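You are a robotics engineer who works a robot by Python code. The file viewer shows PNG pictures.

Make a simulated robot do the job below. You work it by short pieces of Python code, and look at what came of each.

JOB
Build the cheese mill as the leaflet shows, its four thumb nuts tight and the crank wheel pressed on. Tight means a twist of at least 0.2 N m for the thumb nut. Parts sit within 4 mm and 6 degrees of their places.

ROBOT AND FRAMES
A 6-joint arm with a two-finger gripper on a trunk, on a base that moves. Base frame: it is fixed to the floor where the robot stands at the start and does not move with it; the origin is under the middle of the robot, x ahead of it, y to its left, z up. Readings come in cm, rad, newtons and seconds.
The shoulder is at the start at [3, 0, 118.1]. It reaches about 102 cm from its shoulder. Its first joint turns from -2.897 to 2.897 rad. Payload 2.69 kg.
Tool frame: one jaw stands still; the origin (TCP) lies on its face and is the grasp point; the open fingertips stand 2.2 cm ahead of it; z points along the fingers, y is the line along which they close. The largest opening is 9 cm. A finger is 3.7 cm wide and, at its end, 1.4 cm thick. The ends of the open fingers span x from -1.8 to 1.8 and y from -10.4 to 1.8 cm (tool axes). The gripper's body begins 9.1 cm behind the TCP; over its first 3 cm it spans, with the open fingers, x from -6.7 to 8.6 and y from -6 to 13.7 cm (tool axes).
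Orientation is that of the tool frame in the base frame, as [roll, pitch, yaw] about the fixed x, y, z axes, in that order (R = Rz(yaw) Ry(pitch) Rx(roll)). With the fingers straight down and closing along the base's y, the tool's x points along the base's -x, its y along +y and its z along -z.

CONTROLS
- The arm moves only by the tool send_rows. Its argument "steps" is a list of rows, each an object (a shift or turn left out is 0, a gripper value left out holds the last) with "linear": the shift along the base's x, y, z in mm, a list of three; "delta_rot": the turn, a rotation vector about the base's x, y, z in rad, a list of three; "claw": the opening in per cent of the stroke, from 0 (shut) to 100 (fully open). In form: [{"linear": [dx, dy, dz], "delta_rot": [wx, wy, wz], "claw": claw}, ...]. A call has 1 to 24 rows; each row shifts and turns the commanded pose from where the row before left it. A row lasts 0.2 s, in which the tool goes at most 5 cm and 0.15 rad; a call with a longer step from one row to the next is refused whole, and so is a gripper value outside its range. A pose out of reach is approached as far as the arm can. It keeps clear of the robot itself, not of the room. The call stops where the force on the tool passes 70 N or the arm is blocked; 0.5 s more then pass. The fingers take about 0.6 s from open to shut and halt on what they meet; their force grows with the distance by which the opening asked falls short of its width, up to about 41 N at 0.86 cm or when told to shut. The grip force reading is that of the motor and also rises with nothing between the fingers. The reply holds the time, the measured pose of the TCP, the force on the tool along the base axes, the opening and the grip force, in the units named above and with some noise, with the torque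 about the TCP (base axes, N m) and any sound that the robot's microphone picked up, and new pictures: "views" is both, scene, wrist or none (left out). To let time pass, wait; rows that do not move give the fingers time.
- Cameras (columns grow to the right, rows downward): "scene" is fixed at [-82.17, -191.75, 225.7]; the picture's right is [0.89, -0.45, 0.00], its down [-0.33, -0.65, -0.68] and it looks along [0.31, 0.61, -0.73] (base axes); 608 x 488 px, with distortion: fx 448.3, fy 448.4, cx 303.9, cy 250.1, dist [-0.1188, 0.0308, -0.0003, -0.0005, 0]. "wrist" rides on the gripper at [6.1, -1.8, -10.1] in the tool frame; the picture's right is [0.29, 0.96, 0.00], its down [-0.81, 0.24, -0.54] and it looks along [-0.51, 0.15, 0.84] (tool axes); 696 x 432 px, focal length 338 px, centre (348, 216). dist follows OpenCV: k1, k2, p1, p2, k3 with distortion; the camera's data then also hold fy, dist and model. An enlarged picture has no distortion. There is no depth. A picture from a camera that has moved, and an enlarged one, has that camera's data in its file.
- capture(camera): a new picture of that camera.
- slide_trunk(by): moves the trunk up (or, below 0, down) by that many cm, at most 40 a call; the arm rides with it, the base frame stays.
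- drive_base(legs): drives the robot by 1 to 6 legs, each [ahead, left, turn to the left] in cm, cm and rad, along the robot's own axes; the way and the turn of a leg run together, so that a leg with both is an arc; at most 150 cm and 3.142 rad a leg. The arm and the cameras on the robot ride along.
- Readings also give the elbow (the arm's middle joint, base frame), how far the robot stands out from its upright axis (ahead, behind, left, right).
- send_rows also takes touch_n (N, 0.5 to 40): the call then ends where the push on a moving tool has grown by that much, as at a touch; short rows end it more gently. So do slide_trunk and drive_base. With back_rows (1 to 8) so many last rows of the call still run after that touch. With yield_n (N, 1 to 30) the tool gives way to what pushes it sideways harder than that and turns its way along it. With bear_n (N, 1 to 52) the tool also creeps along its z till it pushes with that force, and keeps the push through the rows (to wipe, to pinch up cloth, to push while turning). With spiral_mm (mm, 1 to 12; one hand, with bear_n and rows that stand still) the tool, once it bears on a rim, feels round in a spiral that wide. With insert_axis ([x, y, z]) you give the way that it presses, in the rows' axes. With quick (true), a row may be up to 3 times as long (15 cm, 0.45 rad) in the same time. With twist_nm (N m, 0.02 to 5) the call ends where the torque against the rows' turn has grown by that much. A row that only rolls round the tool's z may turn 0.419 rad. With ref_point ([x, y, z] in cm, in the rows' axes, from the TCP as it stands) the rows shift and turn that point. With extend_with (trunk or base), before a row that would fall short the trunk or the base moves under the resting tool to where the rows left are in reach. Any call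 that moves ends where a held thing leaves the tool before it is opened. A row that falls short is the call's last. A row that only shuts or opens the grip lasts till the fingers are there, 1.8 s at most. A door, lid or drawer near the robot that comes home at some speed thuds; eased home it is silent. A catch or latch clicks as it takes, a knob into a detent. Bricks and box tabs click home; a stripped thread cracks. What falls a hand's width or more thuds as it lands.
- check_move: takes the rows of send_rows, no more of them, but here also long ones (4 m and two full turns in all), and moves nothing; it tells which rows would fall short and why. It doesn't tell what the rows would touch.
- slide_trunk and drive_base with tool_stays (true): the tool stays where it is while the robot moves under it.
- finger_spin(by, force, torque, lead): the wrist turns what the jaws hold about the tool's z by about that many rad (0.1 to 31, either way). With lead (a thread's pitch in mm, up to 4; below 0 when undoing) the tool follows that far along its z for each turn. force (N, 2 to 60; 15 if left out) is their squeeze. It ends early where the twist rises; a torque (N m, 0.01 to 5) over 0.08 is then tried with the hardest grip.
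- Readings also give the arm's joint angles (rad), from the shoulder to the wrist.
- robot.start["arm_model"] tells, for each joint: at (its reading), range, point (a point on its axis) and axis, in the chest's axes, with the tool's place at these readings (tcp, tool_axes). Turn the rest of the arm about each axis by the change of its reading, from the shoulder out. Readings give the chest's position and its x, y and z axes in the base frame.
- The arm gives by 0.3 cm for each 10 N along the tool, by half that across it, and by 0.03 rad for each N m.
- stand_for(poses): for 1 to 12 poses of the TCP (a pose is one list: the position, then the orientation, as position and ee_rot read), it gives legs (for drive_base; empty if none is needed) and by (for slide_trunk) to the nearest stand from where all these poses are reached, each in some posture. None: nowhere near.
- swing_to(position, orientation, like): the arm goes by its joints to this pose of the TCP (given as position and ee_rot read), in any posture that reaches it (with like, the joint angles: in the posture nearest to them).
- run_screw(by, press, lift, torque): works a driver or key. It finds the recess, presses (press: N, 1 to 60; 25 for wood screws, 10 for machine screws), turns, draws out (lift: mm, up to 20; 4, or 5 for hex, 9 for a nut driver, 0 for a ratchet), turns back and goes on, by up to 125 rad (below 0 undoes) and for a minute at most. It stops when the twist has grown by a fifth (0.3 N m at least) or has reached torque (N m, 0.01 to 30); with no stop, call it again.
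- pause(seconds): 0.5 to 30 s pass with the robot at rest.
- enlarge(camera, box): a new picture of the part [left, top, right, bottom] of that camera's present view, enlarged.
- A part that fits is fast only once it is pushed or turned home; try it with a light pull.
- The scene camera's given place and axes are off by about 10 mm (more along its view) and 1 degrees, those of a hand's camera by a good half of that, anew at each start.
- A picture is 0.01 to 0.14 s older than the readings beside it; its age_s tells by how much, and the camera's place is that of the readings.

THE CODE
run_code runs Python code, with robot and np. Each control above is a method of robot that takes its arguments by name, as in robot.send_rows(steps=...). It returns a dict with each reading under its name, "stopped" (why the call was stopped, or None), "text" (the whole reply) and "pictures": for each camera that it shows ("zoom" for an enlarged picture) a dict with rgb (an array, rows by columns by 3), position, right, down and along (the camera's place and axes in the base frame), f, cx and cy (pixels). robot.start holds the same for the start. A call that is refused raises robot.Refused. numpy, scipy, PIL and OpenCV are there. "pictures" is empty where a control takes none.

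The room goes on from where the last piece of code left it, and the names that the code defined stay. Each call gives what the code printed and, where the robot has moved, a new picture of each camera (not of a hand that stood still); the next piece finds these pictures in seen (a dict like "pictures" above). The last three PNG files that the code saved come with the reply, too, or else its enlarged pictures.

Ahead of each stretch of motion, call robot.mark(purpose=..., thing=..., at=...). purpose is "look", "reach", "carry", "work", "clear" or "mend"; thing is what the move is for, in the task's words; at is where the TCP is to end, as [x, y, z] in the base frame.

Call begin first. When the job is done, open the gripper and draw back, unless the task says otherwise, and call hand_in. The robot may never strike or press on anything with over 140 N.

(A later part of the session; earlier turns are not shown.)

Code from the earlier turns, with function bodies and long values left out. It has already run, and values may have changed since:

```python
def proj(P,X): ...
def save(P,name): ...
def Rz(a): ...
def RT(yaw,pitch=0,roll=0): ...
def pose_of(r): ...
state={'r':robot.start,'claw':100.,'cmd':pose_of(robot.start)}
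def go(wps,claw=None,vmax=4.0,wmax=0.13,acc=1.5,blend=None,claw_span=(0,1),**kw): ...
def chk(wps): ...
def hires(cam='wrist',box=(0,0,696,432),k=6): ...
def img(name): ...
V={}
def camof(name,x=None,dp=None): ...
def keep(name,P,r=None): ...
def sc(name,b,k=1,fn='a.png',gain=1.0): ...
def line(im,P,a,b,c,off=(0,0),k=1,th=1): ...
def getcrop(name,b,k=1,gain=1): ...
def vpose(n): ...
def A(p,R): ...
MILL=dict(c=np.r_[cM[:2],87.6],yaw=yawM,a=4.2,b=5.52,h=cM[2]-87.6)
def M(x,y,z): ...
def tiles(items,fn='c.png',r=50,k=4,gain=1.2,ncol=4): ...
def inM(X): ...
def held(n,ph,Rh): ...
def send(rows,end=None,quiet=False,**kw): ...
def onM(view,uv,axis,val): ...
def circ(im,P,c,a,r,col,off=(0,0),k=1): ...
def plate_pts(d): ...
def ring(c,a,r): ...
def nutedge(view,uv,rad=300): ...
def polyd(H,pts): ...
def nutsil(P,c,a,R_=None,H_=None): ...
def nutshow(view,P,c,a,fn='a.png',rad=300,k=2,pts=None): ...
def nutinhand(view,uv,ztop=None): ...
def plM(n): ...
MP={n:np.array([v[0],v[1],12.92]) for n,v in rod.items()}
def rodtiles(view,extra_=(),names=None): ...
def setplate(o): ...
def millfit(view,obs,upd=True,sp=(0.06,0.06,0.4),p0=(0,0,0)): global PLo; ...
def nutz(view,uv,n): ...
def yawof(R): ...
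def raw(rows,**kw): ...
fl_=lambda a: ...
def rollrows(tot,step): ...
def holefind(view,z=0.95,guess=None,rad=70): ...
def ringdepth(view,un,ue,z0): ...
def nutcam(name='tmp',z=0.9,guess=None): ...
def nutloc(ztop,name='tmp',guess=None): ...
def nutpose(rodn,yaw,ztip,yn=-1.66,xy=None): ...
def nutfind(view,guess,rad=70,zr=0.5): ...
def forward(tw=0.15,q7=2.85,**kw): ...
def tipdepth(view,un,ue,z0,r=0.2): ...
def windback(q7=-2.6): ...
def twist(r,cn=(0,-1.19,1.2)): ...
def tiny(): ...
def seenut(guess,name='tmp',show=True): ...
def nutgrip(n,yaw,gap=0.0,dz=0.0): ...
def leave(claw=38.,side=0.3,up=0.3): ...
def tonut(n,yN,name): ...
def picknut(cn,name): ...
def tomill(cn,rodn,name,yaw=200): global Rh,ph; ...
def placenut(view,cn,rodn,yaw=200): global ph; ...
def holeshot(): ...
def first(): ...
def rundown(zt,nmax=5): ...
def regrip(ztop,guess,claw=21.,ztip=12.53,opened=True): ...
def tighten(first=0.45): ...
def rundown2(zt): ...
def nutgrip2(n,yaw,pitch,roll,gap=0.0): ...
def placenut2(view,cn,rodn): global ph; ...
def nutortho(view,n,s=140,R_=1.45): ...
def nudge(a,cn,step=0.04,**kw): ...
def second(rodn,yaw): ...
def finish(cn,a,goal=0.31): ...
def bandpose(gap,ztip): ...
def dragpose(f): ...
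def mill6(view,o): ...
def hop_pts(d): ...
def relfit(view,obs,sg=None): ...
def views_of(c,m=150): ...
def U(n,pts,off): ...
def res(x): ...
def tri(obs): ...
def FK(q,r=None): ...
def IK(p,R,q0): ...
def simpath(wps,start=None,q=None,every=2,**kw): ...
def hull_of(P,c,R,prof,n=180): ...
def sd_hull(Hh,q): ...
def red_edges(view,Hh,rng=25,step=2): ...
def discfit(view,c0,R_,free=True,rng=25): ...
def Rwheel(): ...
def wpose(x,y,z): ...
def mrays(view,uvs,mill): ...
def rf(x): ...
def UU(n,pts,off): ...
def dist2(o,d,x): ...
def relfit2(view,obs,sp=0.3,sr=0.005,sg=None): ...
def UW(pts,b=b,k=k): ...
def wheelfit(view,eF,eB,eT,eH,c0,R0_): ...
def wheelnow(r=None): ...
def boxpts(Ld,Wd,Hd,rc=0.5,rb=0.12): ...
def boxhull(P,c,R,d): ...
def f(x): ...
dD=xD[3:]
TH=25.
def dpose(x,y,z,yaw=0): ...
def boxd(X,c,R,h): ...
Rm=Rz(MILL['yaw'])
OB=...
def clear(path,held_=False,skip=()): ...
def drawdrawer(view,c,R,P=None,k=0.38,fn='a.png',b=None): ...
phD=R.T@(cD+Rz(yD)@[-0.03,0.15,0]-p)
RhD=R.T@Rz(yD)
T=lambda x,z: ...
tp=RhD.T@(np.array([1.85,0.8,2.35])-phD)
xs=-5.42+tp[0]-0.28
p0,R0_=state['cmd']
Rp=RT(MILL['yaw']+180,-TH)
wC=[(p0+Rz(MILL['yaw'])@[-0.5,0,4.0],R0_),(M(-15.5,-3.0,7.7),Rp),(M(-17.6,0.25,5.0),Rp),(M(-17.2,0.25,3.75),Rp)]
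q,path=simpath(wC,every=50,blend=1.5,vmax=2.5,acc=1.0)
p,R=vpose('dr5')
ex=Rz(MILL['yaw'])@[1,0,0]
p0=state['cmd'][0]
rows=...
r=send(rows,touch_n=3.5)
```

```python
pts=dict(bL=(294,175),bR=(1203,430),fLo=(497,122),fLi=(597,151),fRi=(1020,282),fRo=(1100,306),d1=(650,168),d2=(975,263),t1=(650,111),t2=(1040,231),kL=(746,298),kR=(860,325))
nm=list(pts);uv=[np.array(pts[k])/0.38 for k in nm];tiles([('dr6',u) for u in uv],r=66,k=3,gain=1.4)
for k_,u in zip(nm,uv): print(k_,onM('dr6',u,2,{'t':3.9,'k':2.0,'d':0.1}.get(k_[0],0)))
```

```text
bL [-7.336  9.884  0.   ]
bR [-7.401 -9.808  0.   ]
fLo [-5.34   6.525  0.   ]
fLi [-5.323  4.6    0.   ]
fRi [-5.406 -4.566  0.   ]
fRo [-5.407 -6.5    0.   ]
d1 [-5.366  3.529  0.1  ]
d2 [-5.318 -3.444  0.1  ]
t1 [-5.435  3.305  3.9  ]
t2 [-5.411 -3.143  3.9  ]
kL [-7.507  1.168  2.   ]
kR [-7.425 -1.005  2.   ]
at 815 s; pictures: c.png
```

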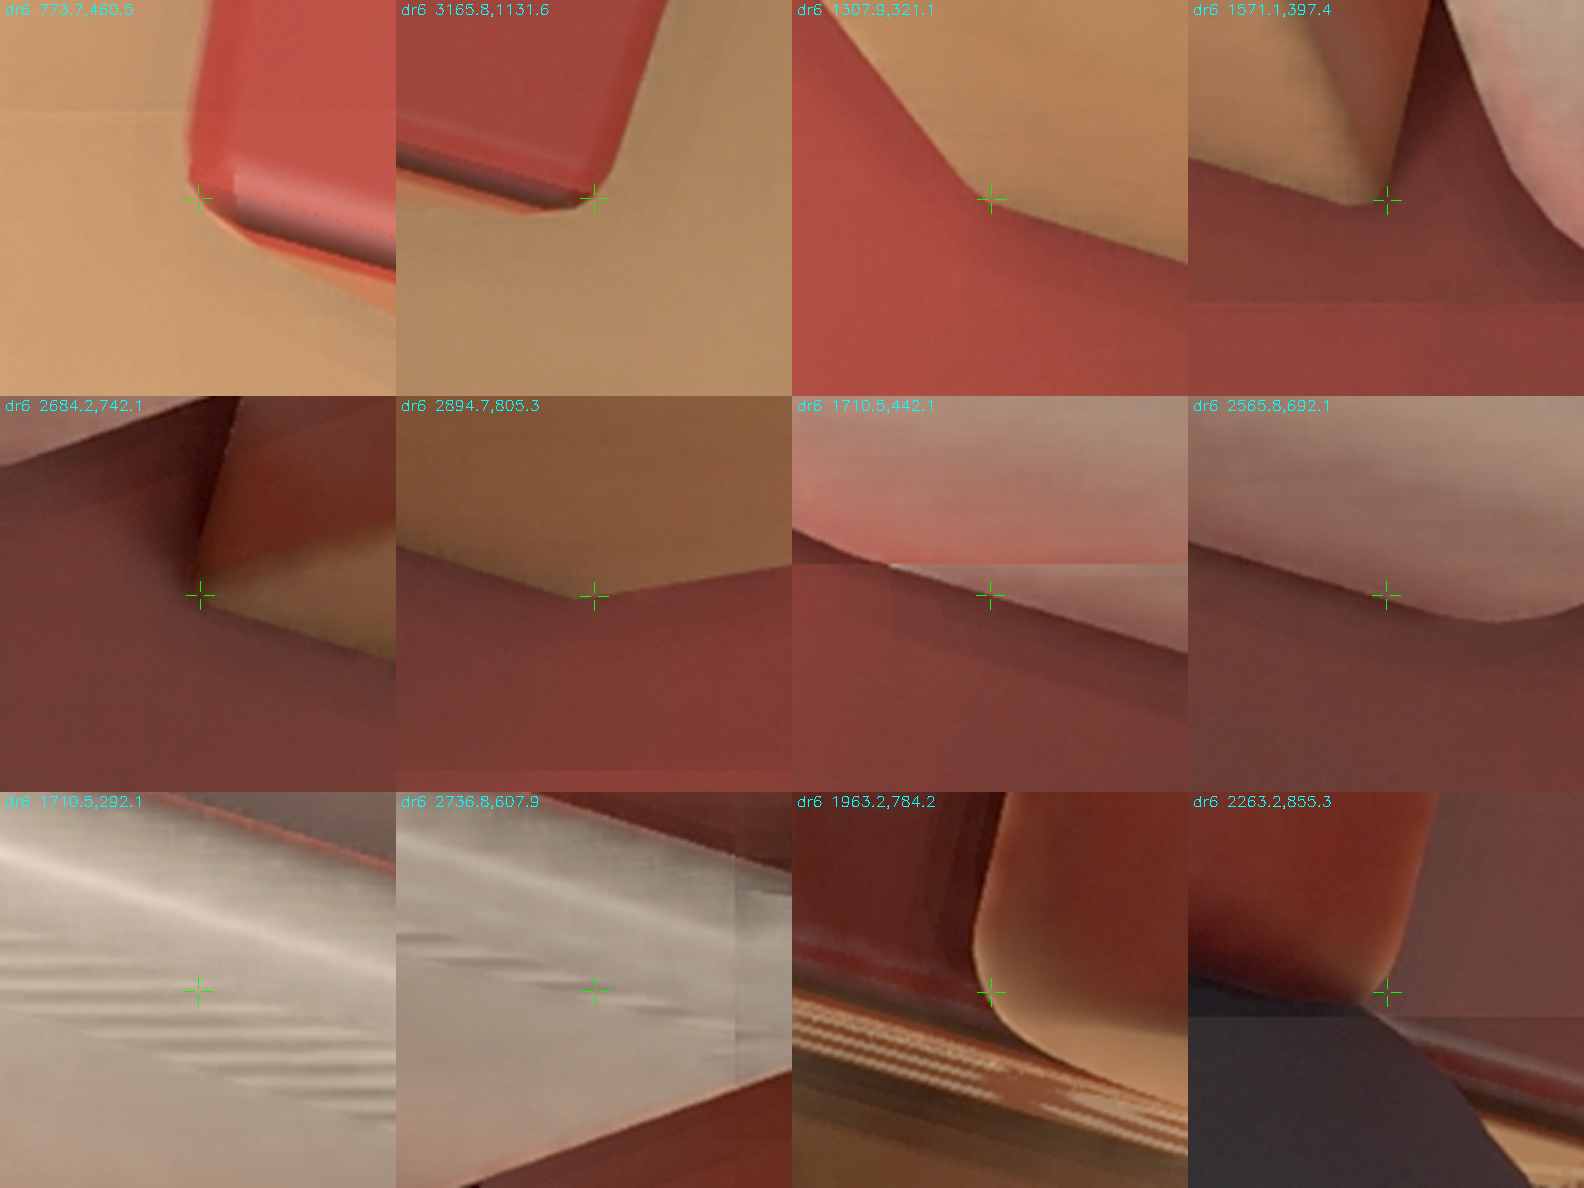

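```python
feats={'knobtop':(0,0,20.7),'baseFL':(-7.5,10,0),'baseFR':(-7.5,-10,0),'dknob':(-7.7,0,2),'hub':(0,-9.6,7.9),'handle':(0,-12.2,4.7),'nBR':MP['nBR'],'nFL':MP['nFL']}
for pos,dy,th in [((-17,-8,13),25,50),((-17,-12,14),30,55),((-18,-12,18),30,55),((-18,-14,16),40,60),((-16,-14,20),30,55),((-20,-14,18),45,62)]:
    p,R=M(*pos),RT(MILL['yaw']+180+dy,-th);Q=dict(V['dr6']);Q['pose']=(p,R);P=camof(Q,dp=np.zeros(6))
    print(pos,dy,th,{k:tuple(int(a) for a in proj(P,M(*v))[0]/6) for k,v in feats.items()},IK(p,R,np.array(state['r']['joint angles']))[0].round(2))
```

```text
(-17, -8, 13) 25 50 {'knobtop': (478, -382), 'baseFL': (201, 34), 'baseFR': (392, 178), 'dknob': (297, 94), 'hub': (481, 56), 'handle': (483, 105), 'nBR': (511, -94), 'nFL': (270, -155)} [-1.6   0.53  0.    2.34 -1.7   0.81 -0.35]
(-17, -12, 14) 30 55 {'knobtop': (405, -298), 'baseFL': (190, 35), 'baseFR': (356, 176), 'dknob': (270, 90), 'hub': (437, 63), 'handle': (443, 111), 'nBR': (460, -66), 'nFL': (247, -132)} [-1.63  0.49  0.    2.51 -1.9   0.91 -0.16]
(-18, -12, 18) 30 55 {'knobtop': (387, -173), 'baseFL': (205, 63), 'baseFR': (352, 188), 'dknob': (277, 113), 'hub': (421, 92), 'handle': (428, 132), 'nBR': (439, -14), 'nFL': (260, -63)} [-1.66  0.37  0.    2.51 -1.77  0.88 -0.31]
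(-18, -14, 16) 40 60 {'knobtop': (426, -170), 'baseFL': (232, 56), 'baseFR': (355, 192), 'dknob': (290, 107), 'hub': (437, 100), 'handle': (441, 144), 'nBR': (465, -3), 'nFL': (296, -69)} [-1.64  0.45  0.    2.66 -2.13  1.03 -0.03]
(-16, -14, 20) 30 55 {'knobtop': (330, -139), 'baseFL': (180, 75), 'baseFR': (320, 196), 'dknob': (247, 124), 'hub': (384, 105), 'handle': (393, 142), 'nBR': (396, 3), 'nFL': (220, -40)} [-1.6   0.28  0.    2.57 -1.8   0.86 -0.35]
(-20, -14, 18) 45 62 {'knobtop': (454, -97), 'baseFL': (267, 76), 'baseFR': (371, 205), 'dknob': (317, 125), 'hub': (452, 127), 'handle': (453, 167), 'nBR': (482, 37), 'nFL': (336, -24)} [-1.69  0.39  0.    2.7  -2.16  1.06 -0.04]
at 815 s; pictures: none, as the robot has not moved
```

```python
p0,R0_=state['cmd'];pe,Re=M(-20,-8,18),RT(MILL['yaw']+180+27,-55)
wE=[(p0-ex*4+[0,0,1.5],R0_),(pe,Re)]
OB['drawer']=(M(0,0.05,2),Rm,np.r_[dD[:2]/2,2]);OB['knob']=(M(-6.6,0.05,2.0),Rm,np.array([1.15,1.1,1.1]))
q,path=simpath(wE,every=4,blend=3);clear(path[1:]);chk(wE)
robot.mark(purpose='clear',thing='drawer',at=fl_(pe))
r=go(wE,claw=100,claw_span=(0.3,0.9),vmax=3.5,acc=1.0,blend=3)
keep('end1',hires());I=img('end1');sc('end1',[600,0,3400,1400],0.57,'a.png',1.3)
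z=robot.enlarge(camera='scene',box=[325,70,405,134]);save(z['pictures']['zoom']['rgb'],'b.png')
```

```text
0 [51.9 10.1 91.6] [-1.34  0.8   0.    1.8  -0.81  0.61 -1.06] dq 0.01 wrist [ 41.9  10.5 113.2] low hand [51.2 10.1 88.8]
4 [45.6  6.3 99.1] [-1.54  0.59  0.    2.11 -1.28  0.7  -0.65] dq 0.17 wrist [ 30.8   2.9 117.4] low hand [45.9  4.6 96.2]
8 [ 42.3   2.2 105.7] [-1.71  0.43  0.    2.36 -1.6   0.9  -0.43] dq 0.02 wrist [ 24.6  -5.8 119.4] low hand [ 43.    2.5 102.9]
{('hand', 'knob'): (2.6, 0)}
every row is in reach
t 817.1 pos [42.35, 2.16, 105.63] rot [3.135, -0.958, 0.433] F [0.1, 0.7, -0.7] T [0.03, -0.02, 0.0] w 8.99 ff 0.0 STOP: None
at 817 s; pictures: scene, wrist, a.png, b.png
```

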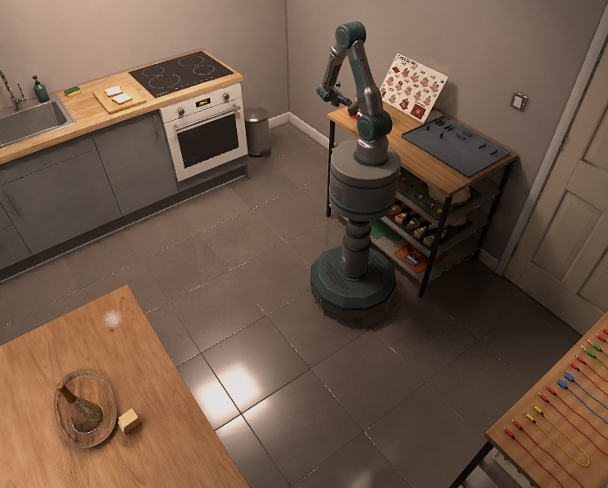

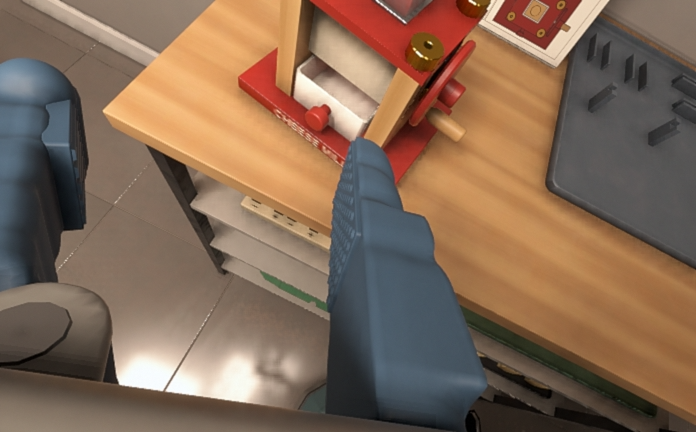

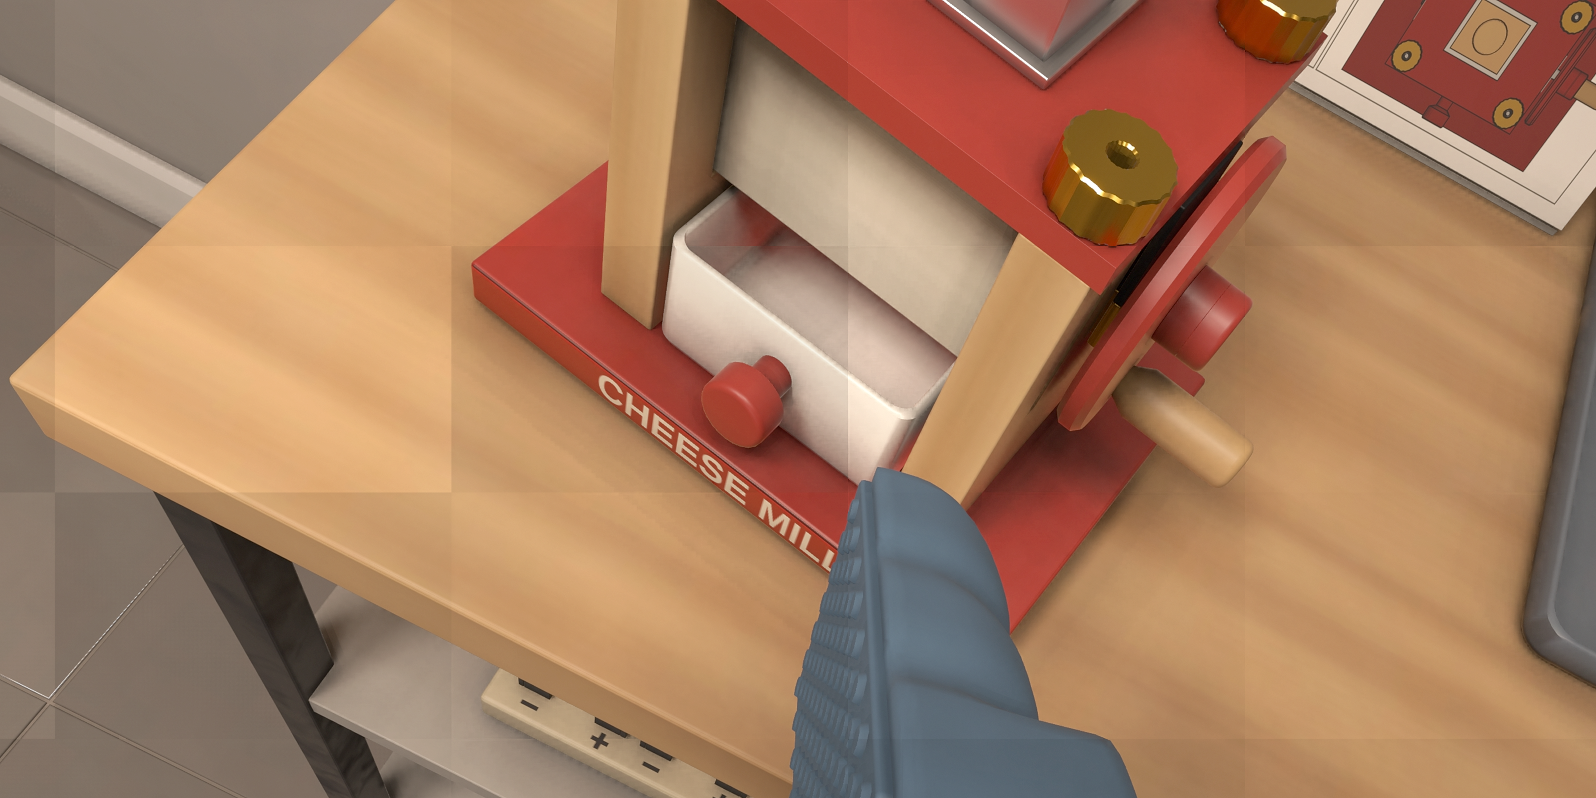

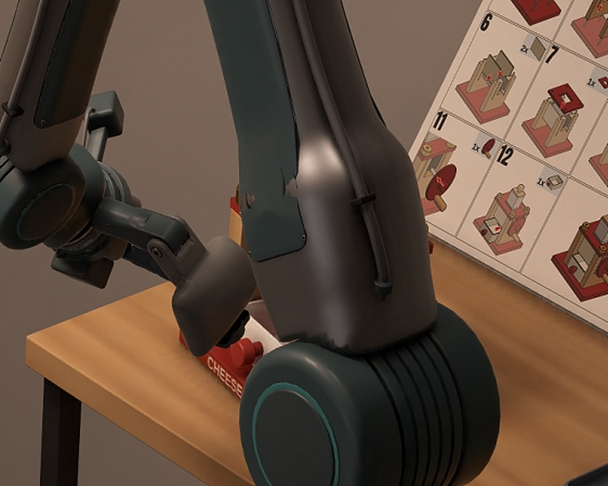

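```python
def S(u): return np.array([600,0])+np.array(u,float)/0.57
MP['bFL']=np.array([-7.46,9.96,-0.04]);MP['fLi']=np.array([-5.47,4.48,0])
oE={'c4':S((1116,268)),'c4b':S((1101,293)),'nFR':S((1122,154)),'bFL':S((472,265)),'fLi':S((654,329)),'hfF':S((1046,80))}
relfit2('end1',oE,sp=0.2,sr=0.004,sg={k:3 for k in oE})
P=camof('end1');b=[1700,100,2900,950];k=1.3;im=getcrop('end1',b,k,1.3);ay=Rz(MILL['yaw'])@[0,1,0]
for y,rr,col in ((-7.4,4.17,(0,255,0)),(-7.8,4.17,(0,255,0)),(-9.55,1.08,(0,255,255))): circ(im,P,M(0,y,7.93),ay,rr,col,b[:2],k)
circ(im,P,M(0,-12.05,7.93-3.2),ay,0.78,(255,0,255),b[:2],k)
circ(im,P,M(-7.65,0,2.0),ex,1.08,(255,255,0),b[:2],k)
cs=[M(sx*5.48,sy*4.25,3.98) for sx,sy in ((-1,1),(-1,-1))];line(im,P,cs[0],cs[1],(0,255,0),b[:2],k)
save(im,'a.png')
```

```text
relfit [-0.2  0.  -0.5  0.2  0.4 -0.1 -0.2 -1.8  0.   2.   0.4 -0.1] [-0.164 -0.102  0.051  0.003  0.002 -0.003]
at 817 s; pictures: a.png
```

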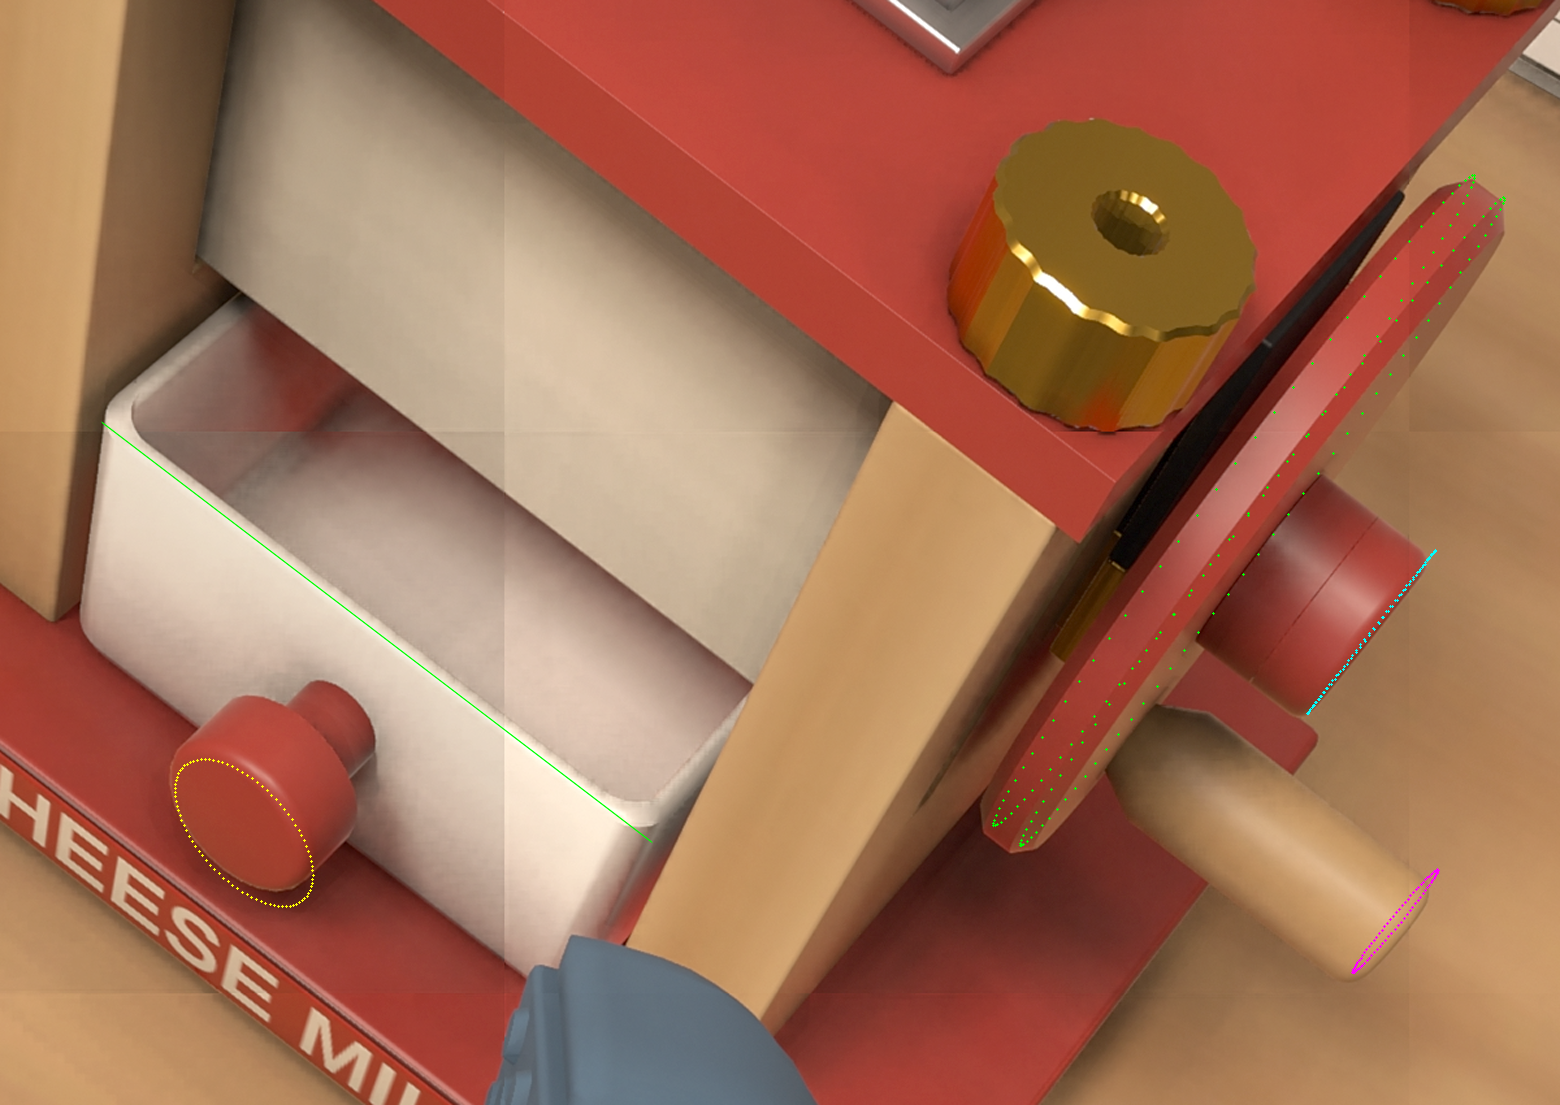

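Request:
hand_in()

```text
Handed in.
```

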